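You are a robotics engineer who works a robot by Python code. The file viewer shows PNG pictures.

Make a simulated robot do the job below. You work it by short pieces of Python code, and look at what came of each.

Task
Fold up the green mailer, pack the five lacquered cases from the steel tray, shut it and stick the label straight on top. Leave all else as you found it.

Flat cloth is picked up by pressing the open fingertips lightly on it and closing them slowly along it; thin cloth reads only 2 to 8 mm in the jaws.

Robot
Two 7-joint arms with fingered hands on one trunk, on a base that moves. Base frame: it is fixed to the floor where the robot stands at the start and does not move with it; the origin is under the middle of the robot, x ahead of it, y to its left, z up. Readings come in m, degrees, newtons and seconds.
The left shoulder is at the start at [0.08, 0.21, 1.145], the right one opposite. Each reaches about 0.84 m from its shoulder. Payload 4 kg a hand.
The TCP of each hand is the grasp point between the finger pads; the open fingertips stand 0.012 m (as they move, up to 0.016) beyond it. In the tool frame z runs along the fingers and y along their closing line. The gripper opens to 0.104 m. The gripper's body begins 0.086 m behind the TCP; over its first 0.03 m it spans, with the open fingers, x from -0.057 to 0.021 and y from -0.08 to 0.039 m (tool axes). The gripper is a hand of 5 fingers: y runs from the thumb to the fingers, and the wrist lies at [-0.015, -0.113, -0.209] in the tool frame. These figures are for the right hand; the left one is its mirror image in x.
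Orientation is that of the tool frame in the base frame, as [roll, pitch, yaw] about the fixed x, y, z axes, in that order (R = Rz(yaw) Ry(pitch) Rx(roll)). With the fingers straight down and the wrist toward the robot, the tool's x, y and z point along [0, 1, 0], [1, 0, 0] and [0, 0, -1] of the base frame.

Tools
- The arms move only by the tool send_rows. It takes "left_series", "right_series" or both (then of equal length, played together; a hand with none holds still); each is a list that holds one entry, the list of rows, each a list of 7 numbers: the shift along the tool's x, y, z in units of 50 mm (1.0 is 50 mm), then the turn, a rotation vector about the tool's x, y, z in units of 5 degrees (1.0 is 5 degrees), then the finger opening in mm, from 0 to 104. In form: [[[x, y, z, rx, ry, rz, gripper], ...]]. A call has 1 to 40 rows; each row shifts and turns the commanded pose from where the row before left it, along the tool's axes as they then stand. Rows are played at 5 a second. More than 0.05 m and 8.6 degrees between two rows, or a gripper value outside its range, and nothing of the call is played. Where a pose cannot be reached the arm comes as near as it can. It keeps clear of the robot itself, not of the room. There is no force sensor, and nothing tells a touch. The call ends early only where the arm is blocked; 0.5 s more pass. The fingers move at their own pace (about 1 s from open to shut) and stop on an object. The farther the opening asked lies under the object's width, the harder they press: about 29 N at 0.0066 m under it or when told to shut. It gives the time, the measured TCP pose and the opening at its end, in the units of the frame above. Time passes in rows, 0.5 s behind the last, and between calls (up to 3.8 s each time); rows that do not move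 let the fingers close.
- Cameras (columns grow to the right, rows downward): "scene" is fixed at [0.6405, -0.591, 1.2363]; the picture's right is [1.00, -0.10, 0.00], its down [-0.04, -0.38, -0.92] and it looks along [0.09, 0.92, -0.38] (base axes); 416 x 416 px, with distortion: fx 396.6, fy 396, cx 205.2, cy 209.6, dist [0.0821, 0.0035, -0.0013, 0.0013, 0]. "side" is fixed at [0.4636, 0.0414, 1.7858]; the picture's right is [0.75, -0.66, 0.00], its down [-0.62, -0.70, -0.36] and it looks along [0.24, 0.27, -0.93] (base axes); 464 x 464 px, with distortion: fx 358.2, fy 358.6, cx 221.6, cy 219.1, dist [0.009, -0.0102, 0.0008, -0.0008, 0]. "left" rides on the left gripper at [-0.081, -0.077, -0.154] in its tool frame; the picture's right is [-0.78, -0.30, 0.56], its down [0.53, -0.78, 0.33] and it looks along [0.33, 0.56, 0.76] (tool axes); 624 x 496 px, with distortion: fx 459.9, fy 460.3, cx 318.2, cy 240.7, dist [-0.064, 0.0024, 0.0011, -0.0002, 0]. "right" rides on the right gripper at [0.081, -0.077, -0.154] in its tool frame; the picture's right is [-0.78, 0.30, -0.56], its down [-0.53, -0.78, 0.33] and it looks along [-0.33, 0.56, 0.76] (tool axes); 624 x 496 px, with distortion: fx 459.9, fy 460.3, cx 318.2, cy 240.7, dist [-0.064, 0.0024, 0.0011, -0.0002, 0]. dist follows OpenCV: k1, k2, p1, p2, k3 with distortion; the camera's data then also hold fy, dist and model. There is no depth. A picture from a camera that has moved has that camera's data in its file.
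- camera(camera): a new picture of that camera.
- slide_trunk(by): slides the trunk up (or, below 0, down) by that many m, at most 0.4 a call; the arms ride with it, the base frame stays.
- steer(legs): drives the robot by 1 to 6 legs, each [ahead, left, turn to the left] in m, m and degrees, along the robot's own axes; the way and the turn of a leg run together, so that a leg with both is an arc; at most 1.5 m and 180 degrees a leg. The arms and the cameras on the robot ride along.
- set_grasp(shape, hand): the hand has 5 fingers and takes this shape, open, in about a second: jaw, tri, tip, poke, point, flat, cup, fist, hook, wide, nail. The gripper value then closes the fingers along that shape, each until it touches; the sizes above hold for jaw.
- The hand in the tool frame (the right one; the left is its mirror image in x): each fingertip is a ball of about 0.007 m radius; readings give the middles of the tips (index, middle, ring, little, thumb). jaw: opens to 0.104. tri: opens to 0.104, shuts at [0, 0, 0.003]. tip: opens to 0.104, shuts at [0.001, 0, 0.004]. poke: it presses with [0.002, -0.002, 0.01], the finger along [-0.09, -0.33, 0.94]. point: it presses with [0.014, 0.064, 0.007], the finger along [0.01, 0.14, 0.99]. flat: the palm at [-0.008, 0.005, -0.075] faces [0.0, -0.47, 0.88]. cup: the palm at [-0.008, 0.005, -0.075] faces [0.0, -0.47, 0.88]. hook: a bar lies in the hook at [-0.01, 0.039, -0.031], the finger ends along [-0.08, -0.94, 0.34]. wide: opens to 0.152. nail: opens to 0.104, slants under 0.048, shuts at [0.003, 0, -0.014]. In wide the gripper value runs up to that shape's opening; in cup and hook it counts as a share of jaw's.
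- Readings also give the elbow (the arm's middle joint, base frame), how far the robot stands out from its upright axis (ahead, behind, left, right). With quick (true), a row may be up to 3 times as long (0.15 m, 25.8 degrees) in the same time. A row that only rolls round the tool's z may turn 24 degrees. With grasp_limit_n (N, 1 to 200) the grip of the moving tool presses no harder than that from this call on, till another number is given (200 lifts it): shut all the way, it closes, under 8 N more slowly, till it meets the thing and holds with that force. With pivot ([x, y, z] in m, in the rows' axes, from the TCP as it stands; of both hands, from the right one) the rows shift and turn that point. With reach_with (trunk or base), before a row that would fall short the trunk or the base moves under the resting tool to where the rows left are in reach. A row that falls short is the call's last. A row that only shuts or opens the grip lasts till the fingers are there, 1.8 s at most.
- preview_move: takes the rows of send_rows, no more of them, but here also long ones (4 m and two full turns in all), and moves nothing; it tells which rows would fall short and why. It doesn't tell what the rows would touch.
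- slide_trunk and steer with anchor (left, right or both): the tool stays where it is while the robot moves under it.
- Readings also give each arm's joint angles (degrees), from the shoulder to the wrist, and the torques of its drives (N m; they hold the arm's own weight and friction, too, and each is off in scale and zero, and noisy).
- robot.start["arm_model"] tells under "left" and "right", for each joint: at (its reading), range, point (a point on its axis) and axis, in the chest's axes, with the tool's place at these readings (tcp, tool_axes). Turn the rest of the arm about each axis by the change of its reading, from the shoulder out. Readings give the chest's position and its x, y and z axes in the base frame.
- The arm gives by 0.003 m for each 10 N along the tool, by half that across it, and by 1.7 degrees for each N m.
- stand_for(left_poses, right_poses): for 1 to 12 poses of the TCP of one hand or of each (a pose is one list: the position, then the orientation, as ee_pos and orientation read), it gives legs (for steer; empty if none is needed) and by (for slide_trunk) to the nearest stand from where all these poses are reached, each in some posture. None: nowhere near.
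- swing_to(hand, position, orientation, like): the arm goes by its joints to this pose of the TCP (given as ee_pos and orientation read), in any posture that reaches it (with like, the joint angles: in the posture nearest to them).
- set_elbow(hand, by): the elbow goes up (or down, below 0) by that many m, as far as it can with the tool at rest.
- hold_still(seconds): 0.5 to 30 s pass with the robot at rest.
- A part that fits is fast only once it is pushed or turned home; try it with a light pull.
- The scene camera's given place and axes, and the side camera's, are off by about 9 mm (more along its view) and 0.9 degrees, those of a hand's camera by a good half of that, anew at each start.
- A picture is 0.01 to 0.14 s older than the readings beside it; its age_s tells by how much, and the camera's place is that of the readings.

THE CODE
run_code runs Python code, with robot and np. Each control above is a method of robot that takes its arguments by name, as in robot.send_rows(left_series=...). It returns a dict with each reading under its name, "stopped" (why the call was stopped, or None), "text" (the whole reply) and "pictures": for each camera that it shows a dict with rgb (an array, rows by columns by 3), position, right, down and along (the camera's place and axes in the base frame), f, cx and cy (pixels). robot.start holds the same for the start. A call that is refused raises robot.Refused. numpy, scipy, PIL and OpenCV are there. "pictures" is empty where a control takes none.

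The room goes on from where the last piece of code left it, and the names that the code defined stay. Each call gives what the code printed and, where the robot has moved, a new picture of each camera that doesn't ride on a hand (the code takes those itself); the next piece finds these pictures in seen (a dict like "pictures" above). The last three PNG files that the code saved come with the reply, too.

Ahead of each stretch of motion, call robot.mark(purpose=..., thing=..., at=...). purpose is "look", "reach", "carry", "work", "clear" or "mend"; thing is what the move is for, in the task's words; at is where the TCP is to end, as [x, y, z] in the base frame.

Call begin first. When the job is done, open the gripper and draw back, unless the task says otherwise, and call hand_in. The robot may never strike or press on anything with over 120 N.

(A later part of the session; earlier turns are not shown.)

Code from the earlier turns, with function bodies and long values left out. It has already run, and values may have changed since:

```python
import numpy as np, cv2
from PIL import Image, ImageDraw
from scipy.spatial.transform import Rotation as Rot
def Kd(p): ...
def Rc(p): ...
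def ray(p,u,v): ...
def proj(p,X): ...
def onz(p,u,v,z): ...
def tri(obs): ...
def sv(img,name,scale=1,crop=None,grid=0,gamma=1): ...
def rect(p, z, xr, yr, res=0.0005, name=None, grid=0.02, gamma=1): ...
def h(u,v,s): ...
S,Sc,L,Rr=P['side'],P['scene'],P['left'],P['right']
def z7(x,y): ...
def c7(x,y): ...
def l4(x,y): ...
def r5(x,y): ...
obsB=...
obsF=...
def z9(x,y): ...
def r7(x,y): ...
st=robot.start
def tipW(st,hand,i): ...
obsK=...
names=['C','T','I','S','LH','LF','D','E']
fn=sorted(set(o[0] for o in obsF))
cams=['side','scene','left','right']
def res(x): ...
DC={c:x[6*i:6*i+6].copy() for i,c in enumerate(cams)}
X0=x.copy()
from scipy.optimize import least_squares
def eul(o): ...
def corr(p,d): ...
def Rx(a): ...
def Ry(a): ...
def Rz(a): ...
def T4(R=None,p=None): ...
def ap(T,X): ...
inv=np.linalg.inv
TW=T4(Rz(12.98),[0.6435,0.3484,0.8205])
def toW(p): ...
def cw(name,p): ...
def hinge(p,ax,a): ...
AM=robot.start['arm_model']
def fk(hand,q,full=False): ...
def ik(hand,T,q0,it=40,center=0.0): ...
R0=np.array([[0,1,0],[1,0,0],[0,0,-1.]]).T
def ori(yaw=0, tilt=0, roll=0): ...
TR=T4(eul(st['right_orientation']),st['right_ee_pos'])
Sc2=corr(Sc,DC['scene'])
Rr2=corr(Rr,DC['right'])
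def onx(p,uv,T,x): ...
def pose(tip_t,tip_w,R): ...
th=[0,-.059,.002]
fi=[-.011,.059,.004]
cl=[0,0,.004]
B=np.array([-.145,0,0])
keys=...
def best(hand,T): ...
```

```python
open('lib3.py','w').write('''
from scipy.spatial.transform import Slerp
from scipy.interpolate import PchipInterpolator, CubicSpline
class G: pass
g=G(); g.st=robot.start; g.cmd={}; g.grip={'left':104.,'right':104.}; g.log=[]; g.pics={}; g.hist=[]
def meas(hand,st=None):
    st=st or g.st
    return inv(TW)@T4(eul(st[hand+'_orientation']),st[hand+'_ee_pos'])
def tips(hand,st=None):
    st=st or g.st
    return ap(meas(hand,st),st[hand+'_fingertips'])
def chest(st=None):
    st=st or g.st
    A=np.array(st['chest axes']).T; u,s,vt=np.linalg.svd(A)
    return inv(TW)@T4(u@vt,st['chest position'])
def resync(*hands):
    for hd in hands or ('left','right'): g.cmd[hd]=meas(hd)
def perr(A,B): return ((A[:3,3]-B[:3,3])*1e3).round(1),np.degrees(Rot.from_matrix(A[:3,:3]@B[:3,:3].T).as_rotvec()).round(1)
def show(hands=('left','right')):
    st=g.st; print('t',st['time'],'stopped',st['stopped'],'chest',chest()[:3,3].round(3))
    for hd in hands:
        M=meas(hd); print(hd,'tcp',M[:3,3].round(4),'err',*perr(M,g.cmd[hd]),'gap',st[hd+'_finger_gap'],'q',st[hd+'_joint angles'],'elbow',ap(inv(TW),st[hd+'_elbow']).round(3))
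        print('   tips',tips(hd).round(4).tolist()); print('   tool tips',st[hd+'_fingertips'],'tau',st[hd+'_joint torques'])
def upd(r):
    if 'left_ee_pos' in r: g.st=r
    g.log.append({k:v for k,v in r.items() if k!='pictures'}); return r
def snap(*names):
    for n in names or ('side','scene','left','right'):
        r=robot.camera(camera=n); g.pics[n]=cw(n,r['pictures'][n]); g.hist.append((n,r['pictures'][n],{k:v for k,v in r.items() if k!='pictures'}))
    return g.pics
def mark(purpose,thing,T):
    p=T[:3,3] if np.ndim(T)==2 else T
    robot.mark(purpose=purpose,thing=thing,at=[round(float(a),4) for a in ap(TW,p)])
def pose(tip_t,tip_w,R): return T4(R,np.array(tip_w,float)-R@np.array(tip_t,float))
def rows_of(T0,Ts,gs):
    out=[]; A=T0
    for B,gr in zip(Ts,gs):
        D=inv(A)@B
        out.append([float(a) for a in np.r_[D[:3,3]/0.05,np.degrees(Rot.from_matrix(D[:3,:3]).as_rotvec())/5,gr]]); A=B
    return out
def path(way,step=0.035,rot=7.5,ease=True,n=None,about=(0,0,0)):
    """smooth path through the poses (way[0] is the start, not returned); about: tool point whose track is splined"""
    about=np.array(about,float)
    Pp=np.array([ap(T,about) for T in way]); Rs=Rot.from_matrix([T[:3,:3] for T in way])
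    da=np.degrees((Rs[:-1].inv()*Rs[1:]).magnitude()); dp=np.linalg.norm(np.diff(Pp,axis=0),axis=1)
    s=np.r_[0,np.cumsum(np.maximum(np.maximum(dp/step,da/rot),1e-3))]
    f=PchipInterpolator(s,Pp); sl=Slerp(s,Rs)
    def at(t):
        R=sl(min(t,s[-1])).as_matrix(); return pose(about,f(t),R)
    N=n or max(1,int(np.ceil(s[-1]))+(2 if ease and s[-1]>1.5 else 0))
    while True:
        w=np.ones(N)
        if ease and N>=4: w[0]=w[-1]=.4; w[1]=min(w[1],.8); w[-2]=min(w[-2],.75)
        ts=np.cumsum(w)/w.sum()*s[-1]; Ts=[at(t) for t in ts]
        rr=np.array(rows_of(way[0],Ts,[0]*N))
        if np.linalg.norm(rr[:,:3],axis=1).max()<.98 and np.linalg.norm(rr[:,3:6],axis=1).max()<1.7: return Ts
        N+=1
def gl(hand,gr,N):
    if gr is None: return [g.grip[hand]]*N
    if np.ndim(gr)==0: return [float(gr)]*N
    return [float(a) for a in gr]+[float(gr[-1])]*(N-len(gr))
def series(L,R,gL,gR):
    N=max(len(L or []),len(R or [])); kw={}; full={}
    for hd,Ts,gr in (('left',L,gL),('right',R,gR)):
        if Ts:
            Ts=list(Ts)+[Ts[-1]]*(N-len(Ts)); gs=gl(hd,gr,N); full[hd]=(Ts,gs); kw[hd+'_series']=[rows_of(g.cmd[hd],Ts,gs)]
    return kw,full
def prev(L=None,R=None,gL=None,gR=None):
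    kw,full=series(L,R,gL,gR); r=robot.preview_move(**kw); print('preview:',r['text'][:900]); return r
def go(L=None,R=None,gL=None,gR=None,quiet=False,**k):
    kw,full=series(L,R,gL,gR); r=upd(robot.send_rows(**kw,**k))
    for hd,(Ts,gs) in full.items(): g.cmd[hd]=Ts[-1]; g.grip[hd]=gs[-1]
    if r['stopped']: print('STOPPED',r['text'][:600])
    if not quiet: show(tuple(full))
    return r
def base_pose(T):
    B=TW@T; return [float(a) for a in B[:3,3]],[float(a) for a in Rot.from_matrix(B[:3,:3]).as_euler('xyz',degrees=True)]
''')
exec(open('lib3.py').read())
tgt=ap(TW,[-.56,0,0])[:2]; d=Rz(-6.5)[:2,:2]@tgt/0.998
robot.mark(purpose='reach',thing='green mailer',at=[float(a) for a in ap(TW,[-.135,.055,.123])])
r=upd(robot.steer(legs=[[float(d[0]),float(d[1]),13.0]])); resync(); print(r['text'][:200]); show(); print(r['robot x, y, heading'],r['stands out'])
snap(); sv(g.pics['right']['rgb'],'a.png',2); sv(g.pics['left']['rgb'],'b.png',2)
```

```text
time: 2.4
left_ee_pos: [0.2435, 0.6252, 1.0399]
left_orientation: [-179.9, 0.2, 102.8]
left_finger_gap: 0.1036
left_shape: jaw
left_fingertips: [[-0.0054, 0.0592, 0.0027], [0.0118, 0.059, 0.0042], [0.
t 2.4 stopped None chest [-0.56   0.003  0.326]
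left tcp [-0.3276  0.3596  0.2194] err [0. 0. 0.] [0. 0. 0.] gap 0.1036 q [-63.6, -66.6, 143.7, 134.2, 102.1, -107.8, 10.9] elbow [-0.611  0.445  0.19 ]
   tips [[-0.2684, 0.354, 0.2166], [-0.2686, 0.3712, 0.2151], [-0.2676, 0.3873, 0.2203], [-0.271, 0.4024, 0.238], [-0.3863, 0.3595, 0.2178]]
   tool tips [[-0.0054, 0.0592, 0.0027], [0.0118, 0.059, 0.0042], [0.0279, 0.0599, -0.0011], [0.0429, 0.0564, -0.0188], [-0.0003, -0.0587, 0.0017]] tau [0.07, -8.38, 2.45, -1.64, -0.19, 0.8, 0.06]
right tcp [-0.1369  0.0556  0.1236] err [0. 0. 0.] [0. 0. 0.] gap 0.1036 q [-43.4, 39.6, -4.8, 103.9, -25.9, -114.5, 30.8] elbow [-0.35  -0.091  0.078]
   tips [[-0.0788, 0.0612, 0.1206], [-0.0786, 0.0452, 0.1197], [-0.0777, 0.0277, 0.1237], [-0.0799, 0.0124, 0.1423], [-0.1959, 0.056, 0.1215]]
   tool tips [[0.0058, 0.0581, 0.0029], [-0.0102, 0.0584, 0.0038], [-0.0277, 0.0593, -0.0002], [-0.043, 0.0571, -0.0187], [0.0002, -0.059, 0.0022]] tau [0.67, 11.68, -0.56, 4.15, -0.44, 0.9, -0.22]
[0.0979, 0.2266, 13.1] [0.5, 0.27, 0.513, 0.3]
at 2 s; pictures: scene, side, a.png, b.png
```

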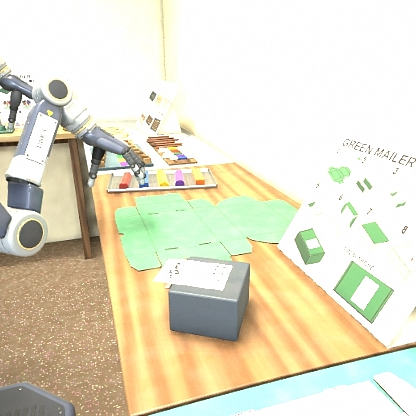

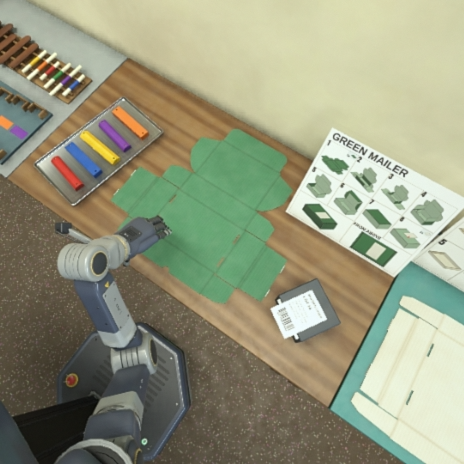

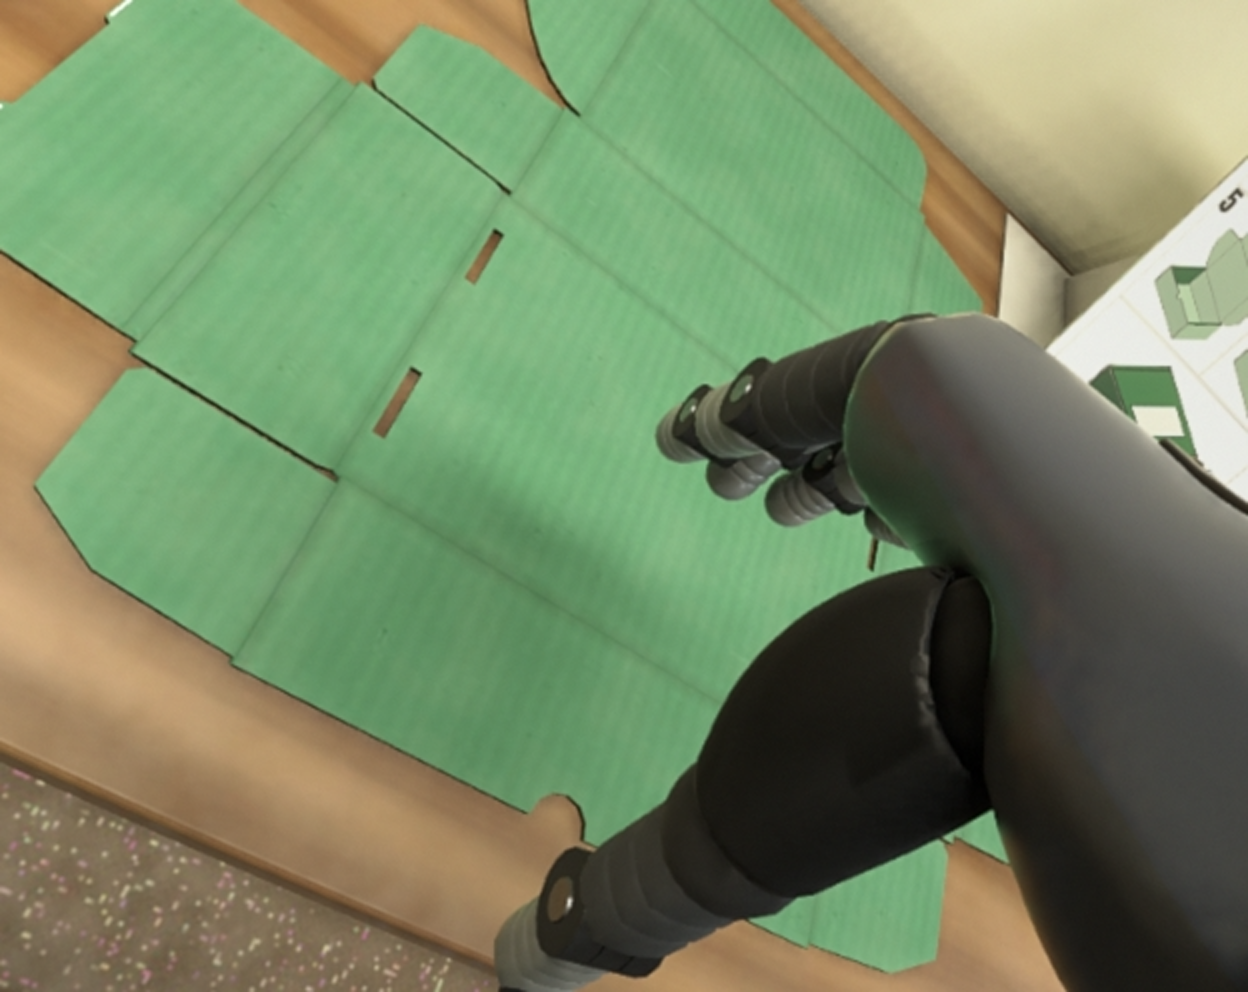

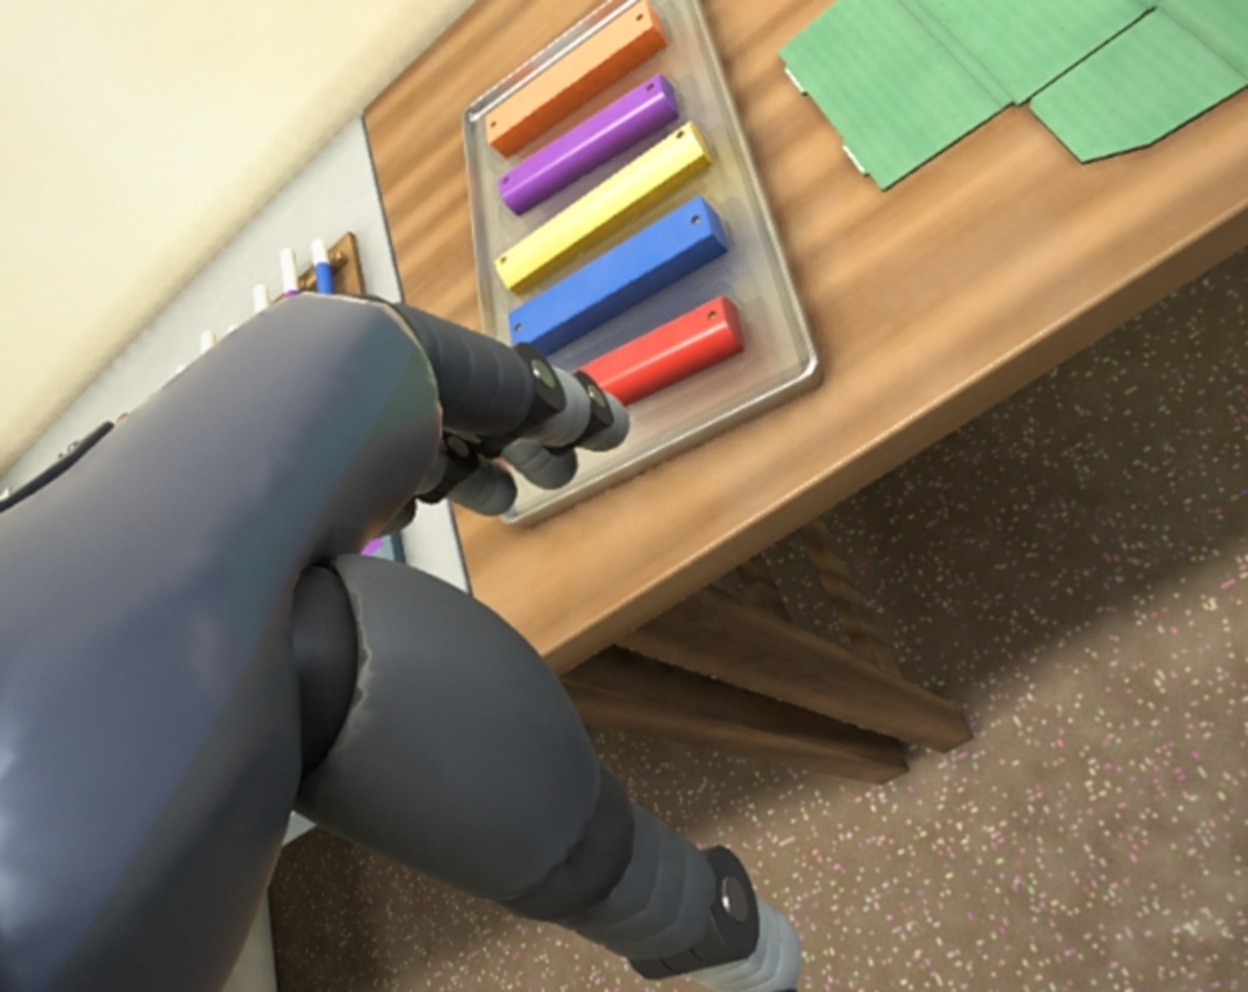

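```python
RAW={'side':S,'scene':Sc,'left':L,'right':Rr}
for n,p,s_ in g.hist[-4:]: RAW[n+'2']=p
obsB2=obsB+[('right2',n,a,b,h(u,v,2)) for n,a,b,u,v in [('C',-1,1,339,478),('C',1,1,511,192),('T',-1,1,231,661),('T',-1,-1,808,946),('S',-1,1,398,402),('S',1,1,484,256),('LH',1,1,580,114),('E',-1,1,35,486),('E',1,1,421,25),('E',-1,-1,937,958)]]+\
 [('left2',n,a,b,h(u,v,2)) for n,a,b,u,v in [('I',-1,1,884,188),('I',1,1,779,55),('E',-1,1,1084,160),('C',-1,1,1155,7)]]
obsF2=obsF+[('tBL','left2',h(362,114,2))]
keysP=list(RAW); hp=['left','right','left2','right2']
def res(x):
    D=x[:24].reshape(4,6); x0,y0,z0,th=x[24:28]; G=x[28:44].reshape(-1,2); F=x[44:44+3*len(fn)].reshape(-1,3); E=x[44+3*len(fn):].reshape(-1,6)
    Q={c:corr(RAW[c],D[cams.index(c.rstrip('2'))]+(E[hp.index(c)] if c in hp else 0)) for c in keysP}; r=[]
    U=np.array([np.cos(th),np.sin(th),0]);V=np.array([-np.sin(th),np.cos(th),0])
    for c,n,su,sv_,uv in obsB2:
        g_=G[names.index(n)]; r+=list((proj(Q[c],np.array([x0,y0,z0])+U*su*g_[0]+V*sv_*g_[1])-uv)/0.45)
    for n,c,uv in obsF2: r+=list((proj(Q[c],F[fn.index(n)])-uv)/0.5)
    for c,X,uv,s in obsK: r+=list((proj(Q[c],X)-uv)/s*2)
    for i in range(4):
        k=1 if i<2 else .55
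        r+=list(D[i,:3]/(np.array([.005,.005,.008])*k))+list(D[i,3:]/(0.009*k))
    r+=list((E/np.array([.0005]*3+[.0015]*3)).ravel())
    return np.array(r)
s=least_squares(res,np.r_[X0,np.zeros(24)],loss='soft_l1',f_scale=2); x=s.x
cov=np.linalg.inv(s.jac.T@s.jac)
print(np.sqrt((s.fun**2).mean()))
for i,c in enumerate(cams): print(c,(x[6*i:6*i+3]*1e3).round(1),np.degrees(x[6*i+3:6*i+6]).round(2))
print(x[24:27].round(4),np.degrees(x[27]),np.sqrt(np.diag(cov))[24:28])
for n,g_ in zip(names,x[28:44].reshape(-1,2)): print(n,g_.round(4))
for n,g_ in zip(fn,x[44:44+3*len(fn)].reshape(-1,3)): print(n,g_.round(4))
print((x[-24:].reshape(4,6)*1e3).round(1))
X1=x.copy()
```

```text
0.643140760710849
side [-0.2 -0.5  2.2] [0.07 0.32 1.01]
scene [ 3.4 -1.  13.2] [ 0.91 -0.95  0.15]
left [-4.5 -1.  -0.2] [-0.22  0.01 -0.  ]
right [-0.  -2.2 -3.5] [-0.1  -0.02  0.36]
[0.6437 0.3479 0.8226] 13.074666052593761 [0.00137903 0.00079536 0.00112185 0.00186769]
C [0.0761 0.1157]
T [0.143  0.1156]
I [0.0684 0.2609]
S [0.0393 0.1119]
LH [0.1454 0.1081]
LF [0.2888 0.1078]
D [0.2602 0.1671]
E [0.1255 0.1851]
lBL [0.7368 0.01   0.8948]
lBR [ 0.7114 -0.061   0.8942]
lFL [0.6281 0.0488 0.8951]
lFR [ 0.6027 -0.0224  0.8939]
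shL [0.8683 0.2131 0.8262]
shR [ 0.9471 -0.119   0.8219]
tBL [0.8864 0.989  0.82  ]
tFR [ 0.5804 -0.2079  0.8239]
[[-0.  -0.2  0.1 -0.9  0.4 -0.5]
 [-0.3 -0.1 -0.2  0.4 -0.3 -0.8]
 [-0.1  0.2 -0.1  0.6 -0.4  0.5]
 [ 0.3  0.1  0.1 -0.6  0.3  1.4]]
at 2 s; pictures: none, as the robot has not moved
```

```python
DC={c:X1[6*i:6*i+6].copy() for i,c in enumerate(cams)}
TW=T4(Rz(13.05),[0.6437,0.3479,0.8210]); resync()
open('lib4.py','w').write('''
A_=.0748; BS=.118; BE=.115; ZM=.0008
def mir(P,su=1,sv_=1): return [(su*a,sv_*b) for a,b in P]
def panels(a):
    """a: dict of angles and pose (u,v,yaw); returns name -> (T, outline in flat coordinates)"""
    f=lambda k:a.get(k,0.)
    T0=T4(Rz(f('yaw')),[f('u'),f('v'),f('z')])@hinge([0,0,0],[0,1,0],f('pitch'))@hinge([0,0,0],[1,0,0],f('roll')); o={}
    o['base']=(T0,[(-A_,-BS),(A_,-BS),(A_,BS),(-A_,BS)])
    F=T0@hinge([-A_,0,ZM],[0,1,0],f('F')); Bk=T0@hinge([A_,0,ZM],[0,-1,0],f('B'))
    o['F']=(F,[(-A_,-BE),(-A_,BE),(-.143,BE),(-.143,.01),(-.136,.007),(-.133,0),(-.136,-.007),(-.143,-.01),(-.143,-BE)])
    o['B']=(Bk,[(A_,-BE),(A_,BE),(.144,BE),(.144,-BE)])
    Ld=Bk@hinge([.144,0,ZM],[0,-1,0],f('Lid')); o['Lid']=(Ld,[(.144,-.1075),(.144,.1075),(.2885,.1075),(.2885,-.1075)])
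    o['Tuck']=(Ld@hinge([.2885,0,ZM],[0,-1,0],f('Tuck')),[(.2885,-.104),(.2885,.104),(.333,.102),(.345,.097),(.351,.085),(.351,-.085),(.345,-.097),(.333,-.102)])
    ear=[(.077,BE),(.077,.181),(.081,.185),(.1255,.185),(.138,.161),(.141,BE)]
    for s,n in ((1,'L'),(-1,'R')):
        o['eF'+n]=(F@hinge([0,s*BE,ZM],[s,0,0],f('eF'+n)),mir(ear,-1,s))
        o['eB'+n]=(Bk@hinge([0,s*BE,ZM],[s,0,0],f('eB'+n)),mir(ear,1,s))
        O=T0@hinge([0,s*BS,ZM],[s,0,0],f('O'+n)); o['O'+n]=(O,mir([(-.0755,BS),(.0755,BS),(.0755,.1875),(-.0755,.1875)],1,s))
        M=O@hinge([0,s*.1875,ZM],[s,0,0],f('I'+n)/2+f('M'+n)); o['M'+n]=(M,mir([(-.072,.1875),(.072,.1875),(.072,.194),(-.072,.194)],1,s))
        I=M@hinge([0,s*.194,ZM],[s,0,0],f('I'+n)/2-f('M'+n)); o['I'+n]=(I,mir([(-.072,.194),(.072,.194),(.0687,.261),(.053,.261),(.052,.264),(.026,.264),(.025,.261),(-.025,.261),(-.026,.264),(-.052,.264),(-.053,.261),(-.0687,.261)],1,s))
        o['D'+n]=(Ld@hinge([0,s*.1075,ZM],[s,0,0],f('D'+n)),mir([(.146,.1075),(.149,.121),(.158,.134),(.173,.146),(.208,.167),(.26,.167),(.281,.1075)],1,s))
    return o
def P3(T,poly): return ap(T,[(a,b,ZM) for a,b in poly])
def pdist(X,T,poly):
    Y=ap(inv(T),X); c=np.array(poly); p=Y[:,:2]; e=np.roll(c,-1,0)-c
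    w=p[:,None]-c[None]; t=np.clip((w*e).sum(2)/(e*e).sum(1),0,1); d=np.linalg.norm(w-t[...,None]*e,axis=2).min(1)
    c2=np.roll(c,-1,0); cond=((c[None,:,1]>p[:,None,1])!=(c2[None,:,1]>p[:,None,1]))
    xi=c[None,:,0]+(p[:,None,1]-c[None,:,1])*e[None,:,0]/np.where(np.abs(e[None,:,1])<1e-12,1e-12,e[None,:,1])
    ins=(cond&(p[:,None,0]<xi)).sum(1)%2==1; d[ins]=0
    return np.hypot(d,Y[:,2]-ZM)-.00075
def draw(p,a=None,scale=3,crop=None,hands=(),pts=(),name=None,gamma=1,grid=0,only=None):
    im=sv(p['rgb'],None,scale,crop,grid=grid,gamma=gamma); d=ImageDraw.Draw(im); o=np.array(crop[:2] if crop else (0,0))
    px=lambda X:(proj(p,X)-o+.5)*scale-.5
    if a is not None:
        for k,(T,poly) in panels(a).items():
            if only and k not in only: continue
            Q=P3(T,poly+poly[:1]); Q=np.concatenate([np.linspace(Q[i],Q[i+1],6) for i in range(len(Q)-1)]); uv=px(Q)
            for i in range(len(uv)-1):
                if np.abs(uv[i:i+2]).max()<5000: d.line([tuple(uv[i]),tuple(uv[i+1])],fill=(255,0,255))
    for X,r,_ in hands:
        for x_,r_ in zip(X,r):
            uv=px(x_); rr=r_*p['f']*scale/max(.01,(x_-p['position'])@p['along'])
            if np.abs(uv).max()<5000: d.ellipse([uv[0]-rr,uv[1]-rr,uv[0]+rr,uv[1]+rr],outline=(0,255,255))
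    for X in pts:
        uv=px(X); d.ellipse([uv[0]-3,uv[1]-3,uv[0]+3,uv[1]+3],outline=(255,0,0))
    if name: im.save(name)
    return im
def simarm(hand,Ts,q=None):
    q=g.st[hand+'_joint angles'] if q is None else q; C=chest(); out=[]
    for T in Ts:
        q,e,m=ik(hand,inv(C)@T,q,14,center=.05); out.append((q,e,m,ap(C,fk(hand,q,True)[1][3])))
    return out
def armrep(hand,Ts,q=None):
    o=simarm(hand,Ts,q); print(hand,'rows',len(Ts),'maxerr',round(max(a[1] for a in o),4),'minmargin',round(min(a[2] for a in o),1),'q end',o[-1][0].round(0),'elbow',o[-1][3].round(2),'min elbow z',round(min(a[3][2] for a in o),3)); return o[-1][0]
''')
exec(open('lib4.py').read())
Rpre=pose([0,0,0],[-.27,-.11,.05],ori(40,55))
Ts=path([g.cmd['right'],pose([0,0,0],[-.2,-.04,.11],ori(20,25)),Rpre])
q=armrep('right',Ts); prev(R=Ts)
B=np.array([-.145,0,0])
Ts2=Ts+path([Rpre,pose(th,B+[-.16,-.07,-.016],ori(35,90)),pose(th,B+[-.125,-.05,-.014],ori(35,95))])
armrep('right',Ts2); prev(R=Ts2)
```

```text
right rows 12 maxerr 0.0001 minmargin 0.0 q end [-53. -66.  19. 121.  10.  34.   8.] elbow [-0.66 -0.43  0.22] min elbow z 0.025
preview: right hand would fall short: row 7, 8, 9, 10, 11, 12 (row 7: the arm would meet the robot's body; short by 0.015 m and 5.0 degrees; another posture of the arm reaches the last pose; with reach_with the robot looks for a place from which the rows are in reach)
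right fingertips at the last pose, as now bent (base frame): [[0.423, 0.211, 0.916], [0.437, 0.202, 0.917], [0.449, 0.189, 0.919], [0.451, 0.166, 0.928], [0.387, 0.153, 0.821]]
right rows 20 maxerr 0.0001 minmargin 0.0 q end [-57. -35.   6.  85.  15.  83. -11.] elbow [-0.59 -0.37  0.09] min elbow z 0.025
preview: right hand would fall short: row 7, 8, 9, 10, 11, 12, 13, 14, 18 (row 7: the arm would meet the robot's body; short by 0.015 m and 5.0 degrees; another posture of the arm reaches the last pose; with reach_with the robot looks for a place from which the rows are in reach)
right fingertips at the last pose, as now bent (base frame): [[0.382, 0.234, 0.923], [0.395, 0.223, 0.924], [0.405, 0.209, 0.924], [0.404, 0.185, 0.92], [0.392, 0.237, 0.807]]
at 2 s; pictures: scene, side
```

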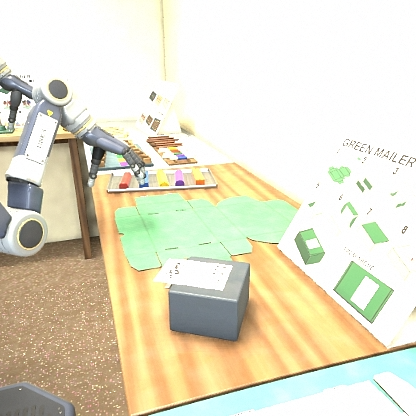

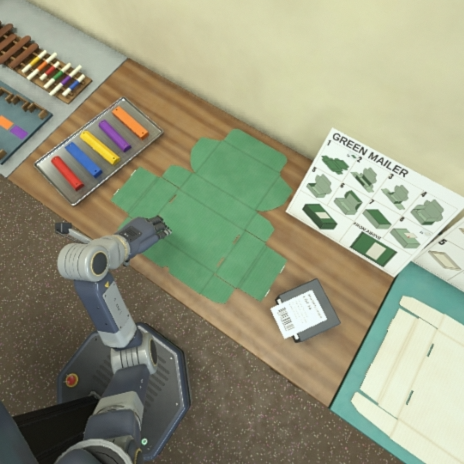

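```python
r=prev(R=Ts[:5]); print({k:v for k,v in r.items() if k not in('text','pictures')})
def postures(hand,T,C=None,n=60):
    C=chest() if C is None else C; rg=np.array(AM[hand]['range']); rs=np.random.RandomState(0); out=[]
    for i in range(n):
        q,e,m=ik(hand,inv(C)@T,rg.mean(1)+(rs.rand(7)-.5)*(rg[:,1]-rg[:,0])*.8,40)
        if e<.001 and m>3: out.append((q,m,ap(C,fk(hand,q,True)[1][3])))
    return sorted(out,key=lambda a:a[2][1])
C2=chest(); C2[2,3]+=.08
for nm,T in (('pre',pose([0,0,0],[-.18,-.07,.04],ori(30,35))),('fw0',pose(th,B+[-.125,-.05,-.014],ori(40,90)))):
    print(nm)
    for q,m,e in postures('right',T,C2,30): print(q.round(0),round(m),e.round(2))
```

```text
preview: every row is in reach
right fingertips at the last pose, as now bent (base frame): [[0.509, 0.308, 0.952], [0.519, 0.294, 0.951], [0.526, 0.279, 0.955], [0.526, 0.261, 0.972], [0.417, 0.248, 0.91]]
{'stopped': None, 'every row is in reach': '', 'right fingertips at the last pose, as now bent (base frame)': [[0.509, 0.308, 0.952], [0.519, 0.294, 0.951], [0.526, 0.279, 0.955], [0.526, 0.261, 0.972], [0.417, 0.248, 0.91]]}
pre
[-91. -50.  31. 115. -61. -30.  96.] 16 [-0.49 -0.45  0.22]
[-89. -49.  31. 115. -61. -28.  94.] 17 [-0.5  -0.45  0.22]
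[-77. -44.  29. 115. -56. -20.  81.] 22 [-0.54 -0.42  0.2 ]
[ -67.  -40.   26.  115.  137.   14. -116.] 26 [-0.57 -0.39  0.19]
[-46. -35.  18. 115.  16. -10.  -6.] 31 [-0.62 -0.34  0.17]
[-45. -35.  18. 115.  20. -10. -10.] 31 [-0.62 -0.33  0.17]
[-45. -35.  18. 115.  20. -10. -10.] 31 [-0.62 -0.33  0.17]
[-35. -33.  13. 115.  40. -13. -34.] 32 [-0.63 -0.31  0.16]
[-35. -33.  13. 115.  41. -13. -35.] 32 [-0.63 -0.31  0.16]
[-35. -33.  13. 115.  41. -13. -35.] 32 [-0.63 -0.31  0.16]
[-28. -32.  10. 115.  49. -16. -46.] 32 [-0.64 -0.29  0.16]
[-25. -32.   8. 115.  51. -17. -50.] 32 [-0.64 -0.28  0.16]
[ -1. -32.  -4. 115.  61. -27. -68.] 32 [-0.66 -0.21  0.16]
[  1. -32.  -5. 115.  61. -29. -70.] 32 [-0.66 -0.21  0.16]
[  82.  -54.  -31.  115.   49.  -76. -109.] 12 [-0.53  0.04  0.24]
[  93.  -59.  -31.  115. -137.   84.   64.] 7 [-0.48  0.06  0.27]
fw0
[-101.  -33.   13.   67. -137.  -98.  158.] 6 [-0.45 -0.39  0.16]
[-102.  -33.   13.   67.   44.   98.  -22.] 5 [-0.45 -0.39  0.16]
[ -95.  -32.   13.   67. -141.  -95.  161.] 11 [-0.47 -0.38  0.16]
[ -91.  -32.   13.   67. -144.  -94.  162.] 10 [-0.48 -0.38  0.16]
[-43. -27.   7.  67.  -1.  87.   5.] 28 [-0.6  -0.31  0.15]
[-39. -27.   6.  67.  -4.  87.   7.] 28 [-0.6  -0.3   0.15]
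[-31. -27.   5.  67.  -9.  87.  10.] 28 [-0.61 -0.29  0.15]
[-31. -27.   5.  67.  -9.  87.  10.] 28 [-0.61 -0.28  0.15]
[-21. -26.   2.  67. -16.  88.  15.] 27 [-0.62 -0.26  0.15]
[ -16.  -26.    1.   67.  160.  -89. -163.] 4 [-0.63 -0.25  0.15]
[-14. -26.   1.  67. -21.  89.  17.] 26 [-0.63 -0.24  0.15]
[  -3.  -26.   -2.   67.  152.  -91. -158.] 12 [-0.63 -0.22  0.15]
[  10.  -27.   -5.   67.  143.  -95. -153.] 19 [-0.63 -0.18  0.15]
[ 55. -30. -12.  67. -66. 111.  40.] 4 [-0.58 -0.07  0.15]
at 2 s; pictures: scene, side
```

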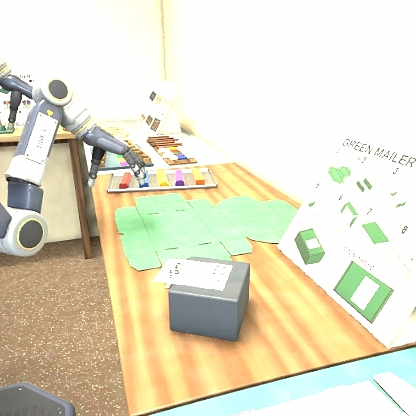

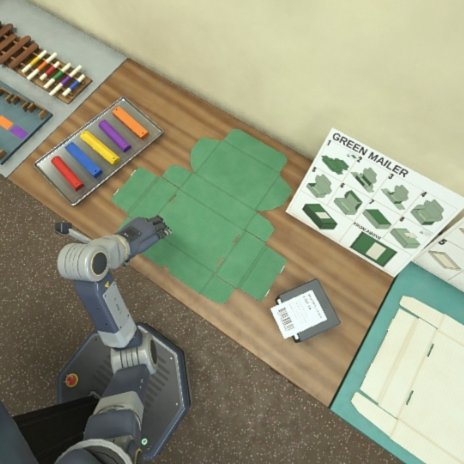

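```python
Rpre=pose([0,0,0],[-.185,-.075,.04],ori(25,30))
mark('reach','green mailer front wall',Rpre)
upd(robot.slide_trunk(by=0.07,anchor='right'))
upd(robot.set_grasp(shape='nail',hand='right')); resync(); show()
Ts=path([g.cmd['right'],Rpre]); armrep('right',Ts); r=prev(R=Ts,gR=30)
snap('right','scene'); PN_open=dict(g.pics); TN_open=meas('right')
if 'every row is in reach' in r['text']:
    go(R=Ts,gR=30)
snap(); sv(PN_open['right']['rgb'],'a.png',2,gamma=.7); sv(g.pics['right']['rgb'],'b.png',2,gamma=.7); sv(g.pics['scene']['rgb'],'c.png',7,(0,130,190,300),gamma=1.3)
```

```text
t 4.9 stopped None chest [-0.56   0.004  0.393]
left tcp [-0.3261  0.361   0.2878] err [0. 0. 0.] [0. 0. 0.] gap 0.1036 q [-63.6, -66.7, 143.6, 134.1, 102.0, -107.8, 10.9] elbow [-0.61  0.45  0.26]
   tips [[-0.2669, 0.3553, 0.285], [-0.2671, 0.3725, 0.2835], [-0.2661, 0.3886, 0.2887], [-0.2695, 0.4036, 0.3064], [-0.3848, 0.3609, 0.2862]]
   tool tips [[-0.0054, 0.0592, 0.0027], [0.0118, 0.059, 0.0042], [0.0279, 0.0599, -0.0011], [0.0429, 0.0564, -0.0188], [-0.0003, -0.0587, 0.0017]] tau [0.03, -8.15, 2.3, -1.83, -0.16, 0.83, 0.05]
right tcp [-0.1371  0.0557  0.1223] err [0. 0. 0.] [0. 0. 0.] gap 0.1029 q [-43.5, 28.5, -4.6, 102.6, -25.1, -103.3, 36.1] elbow [-0.388 -0.124  0.12 ]
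   tips [[-0.0796, 0.0569, 0.1195], [-0.1412, 0.0469, 0.1658], [-0.1453, 0.0303, 0.1723], [-0.1458, 0.0183, 0.1785], [-0.1961, 0.0561, 0.1202]]
   tool tips [[0.0015, 0.0575, 0.0027], [-0.0089, -0.0042, -0.0435], [-0.0255, -0.0082, -0.0499], [-0.0375, -0.0087, -0.0561], [0.0002, -0.059, 0.0022]] tau [0.51, 11.44, -0.37, 4.54, -0.52, 0.78, -0.22]
right rows 8 maxerr 0.0 minmargin 14.1 q end [-32. -33.   9. 121.   6. -22.  -2.] elbow [-0.64 -0.3   0.15] min elbow z 0.093
preview: every row is in reach
right fingertips at the last pose, as now bent (base frame): [[0.521, 0.265, 0.888], [0.467, 0.21, 0.897], [0.471, 0.193, 0.901], [0.475, 0.181, 0.905], [0.441, 0.202, 0.83]]
t 7.0 stopped None chest [-0.56   0.003  0.393]
right tcp [-0.183  -0.0749  0.0405] err [2.  0.1 0.5] [-0.   0.1  0.2] gap 0.0301 q [-40.8, -33.8, 13.7, 121.2, -1.8, -21.5, 10.2] elbow [-0.622 -0.322  0.155]
   tips [[-0.1732, -0.0677, 0.0639], [-0.2041, -0.0943, 0.0802], [-0.2024, -0.1111, 0.0851], [-0.2017, -0.124, 0.089], [-0.2091, -0.085, 0.0426]]
   tool tips [[0.0023, 0.022, -0.0143], [-0.0086, -0.0039, -0.048], [-0.0245, -0.0063, -0.0551], [-0.0364, -0.0086, -0.0609], [0.002, -0.0231, -0.0157]] tau [0.95, 0.28, 0.1, 6.66, -0.13, 1.32, -0.12]
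at 7 s; pictures: scene, side, a.png, b.png, c.png
```

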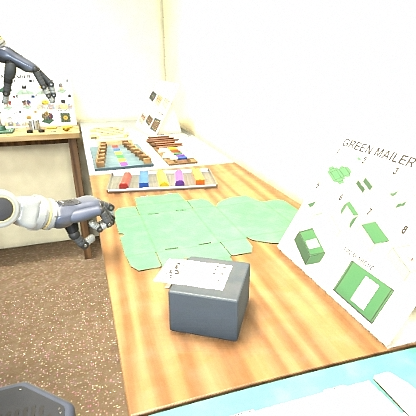

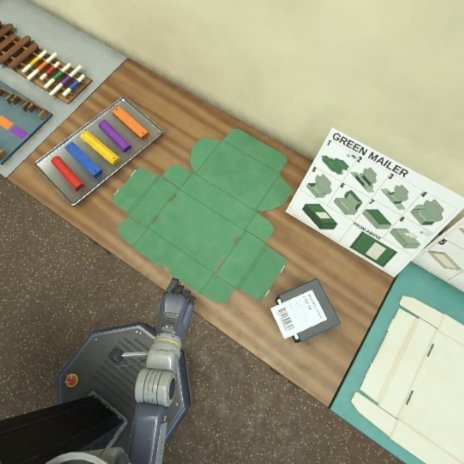

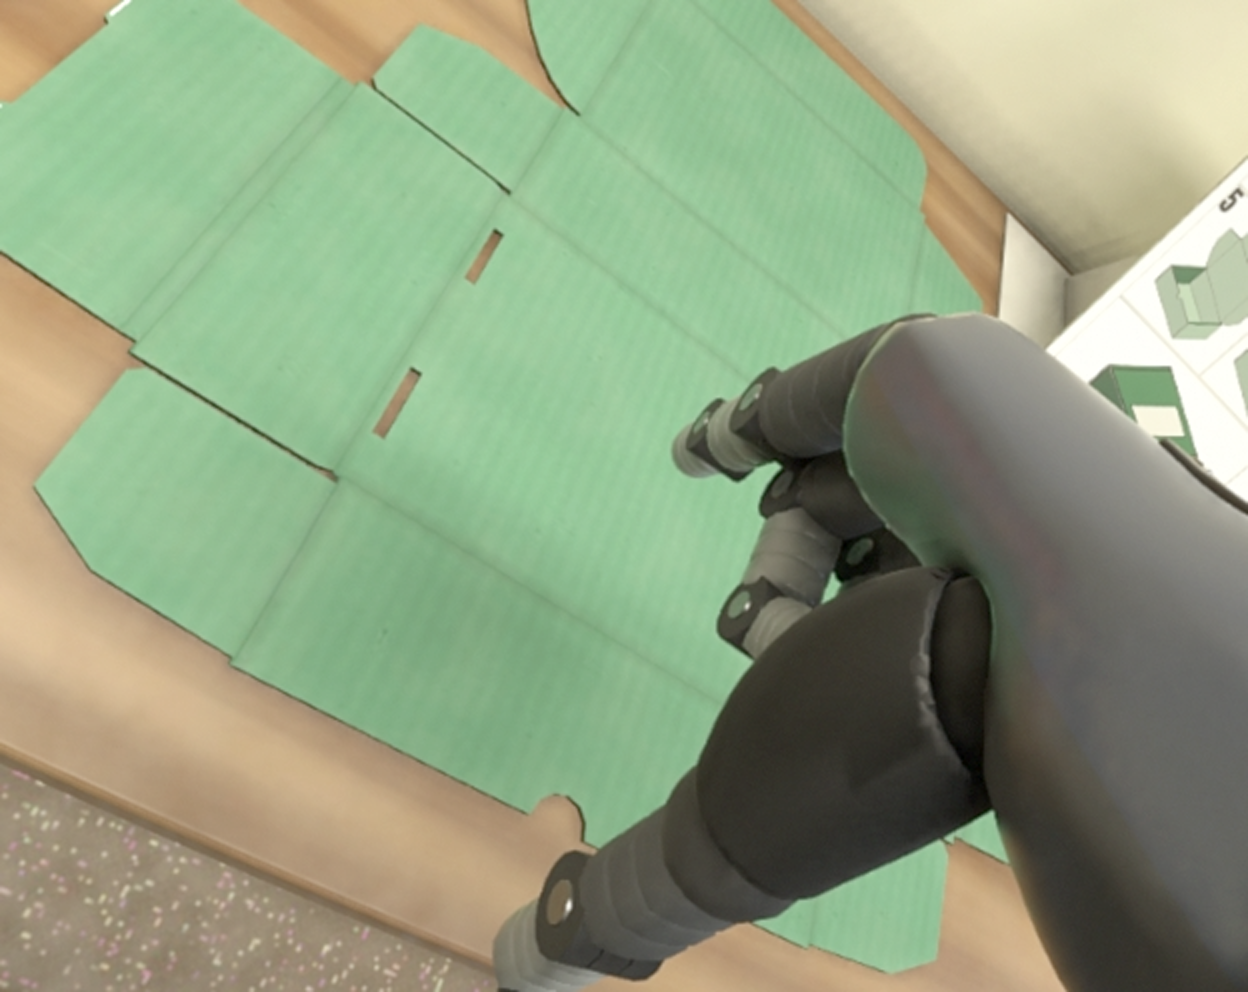

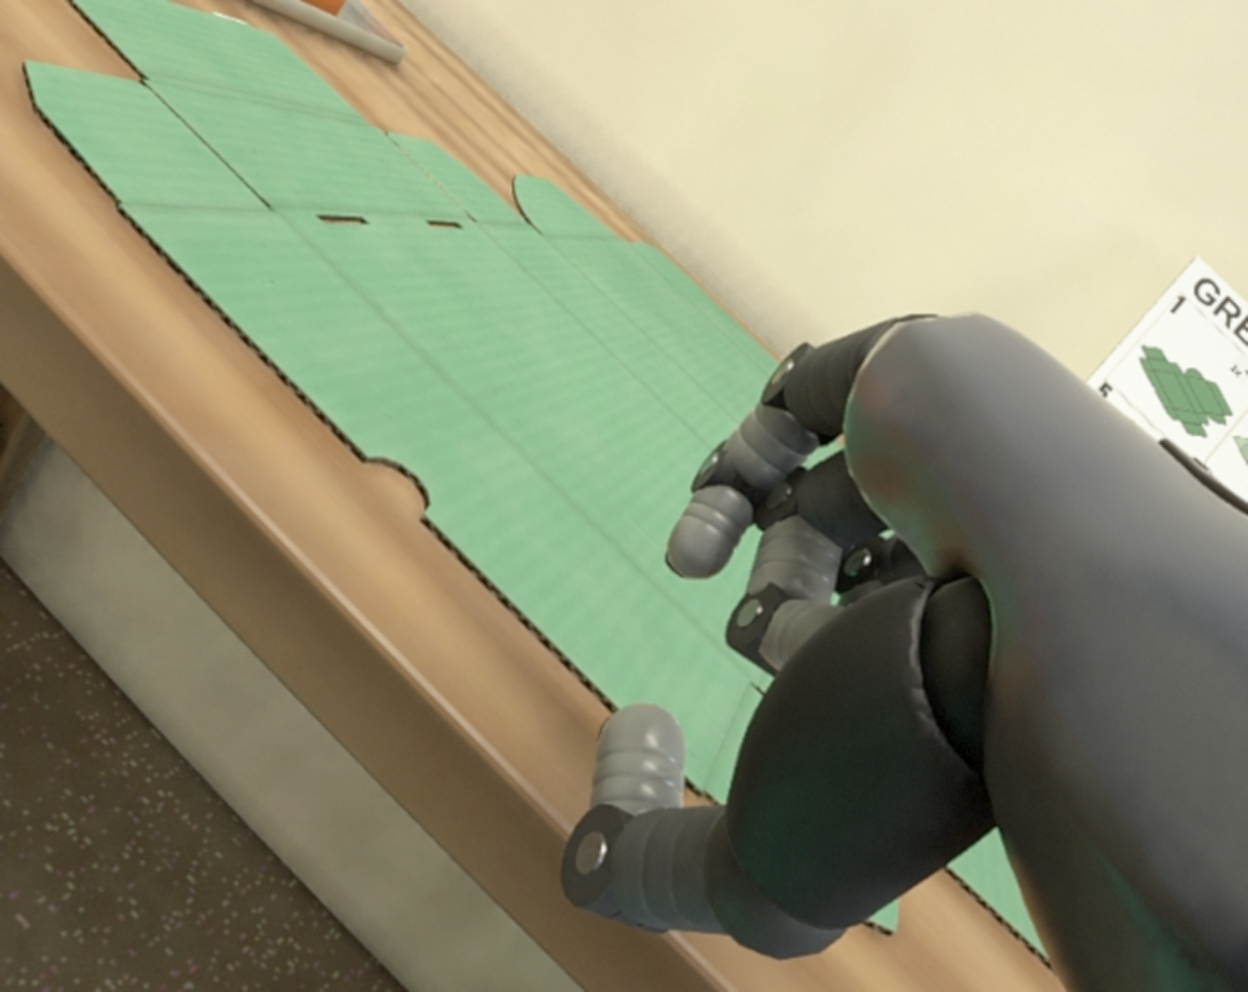

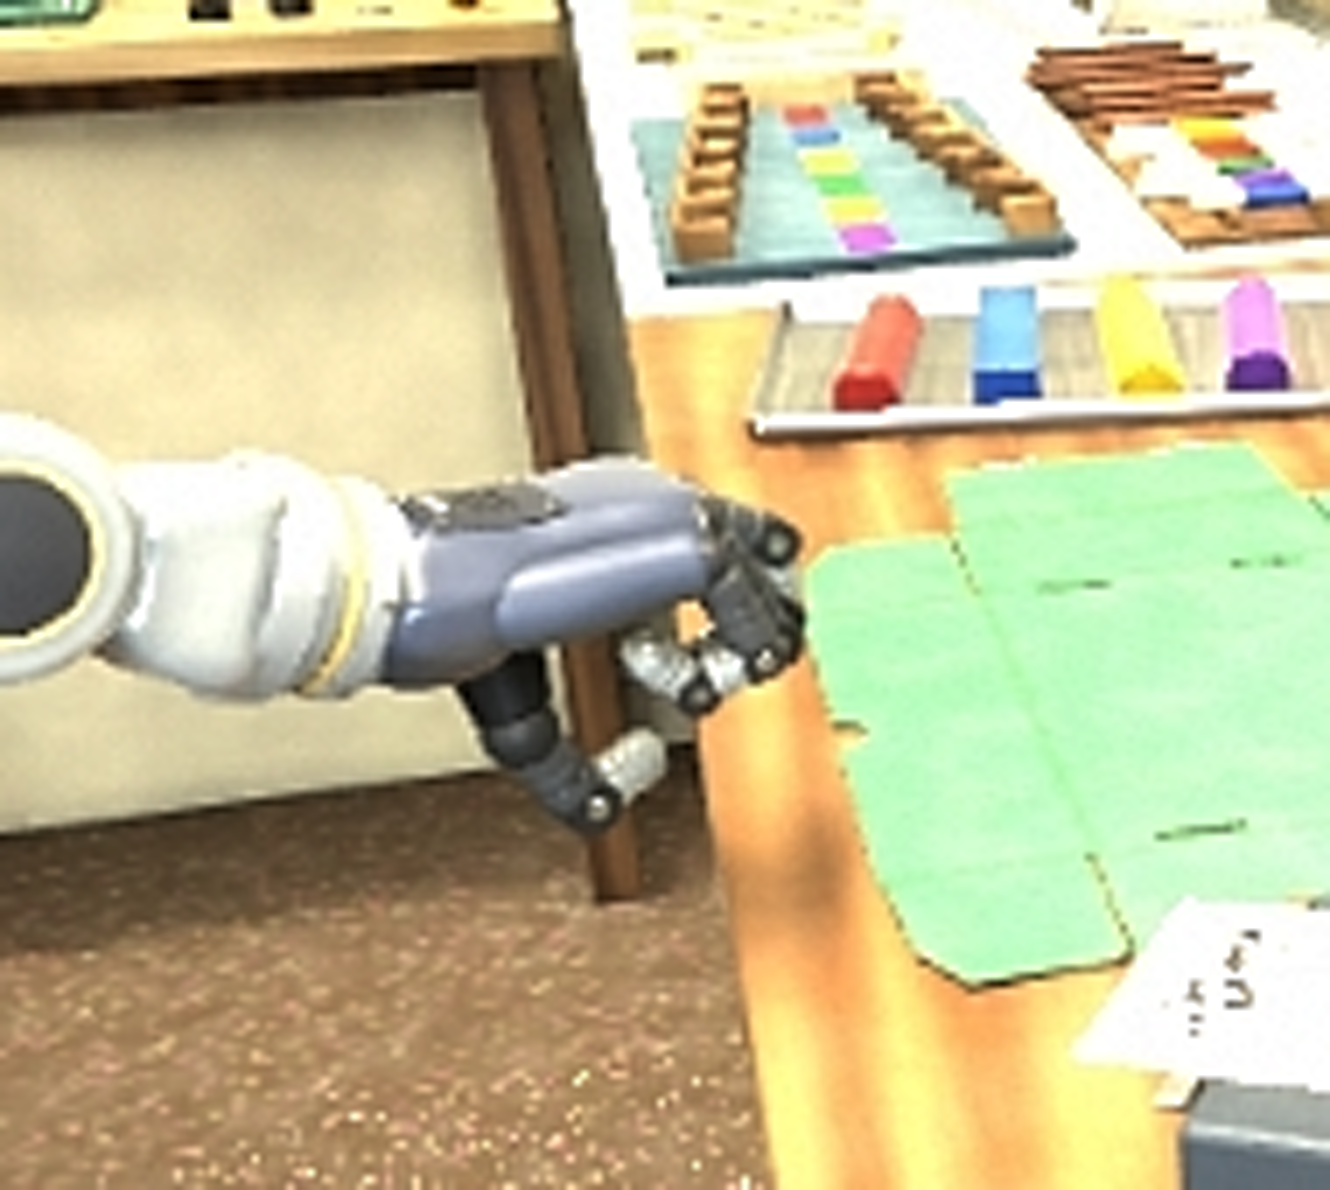

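```python
p=g.pics['right']; TRm=meas('right')
draw(p,None,9,(270,220,400,410),pts=tips('right'),name='a.png',gamma=.75,grid=10)
draw(p,{},2.5,None,pts=tips('right'),name='b.png')
draw(g.pics['scene'],None,16,(55,195,125,260),pts=tips('right'),name='c.png',gamma=1.0,grid=10)
for n,uv,xx in [('iPIP',h(781,374,2),.012),('iDIP',h(710,465,2),.010),('tIP',h(591,853,2),.011),('tMCP',h(780,895,2),.002),('mPIP',h(779,500,2),.0),('mDIP',h(751,611,2),0),('rPIP',h(858,561,2),-.016),('itip',h(697,548,2),.0023),('ttip',h(645,742,2),.002)]:
    print(n,onx(p,uv,TRm,xx))
```

```text
iPIP [ 0.012   0.0502 -0.0415]
iDIP [ 0.01    0.0373 -0.0212]
tIP [ 0.011  -0.0444 -0.0248]
tMCP [ 0.002  -0.0474 -0.0602]
mPIP [ 0.      0.0294 -0.0342]
mDIP [ 0.      0.0038 -0.0344]
rPIP [-0.016   0.022  -0.0419]
itip [ 0.0023  0.0238 -0.0127]
ttip [ 0.002  -0.0201 -0.0151]
at 7 s; pictures: a.png, b.png, c.png
```

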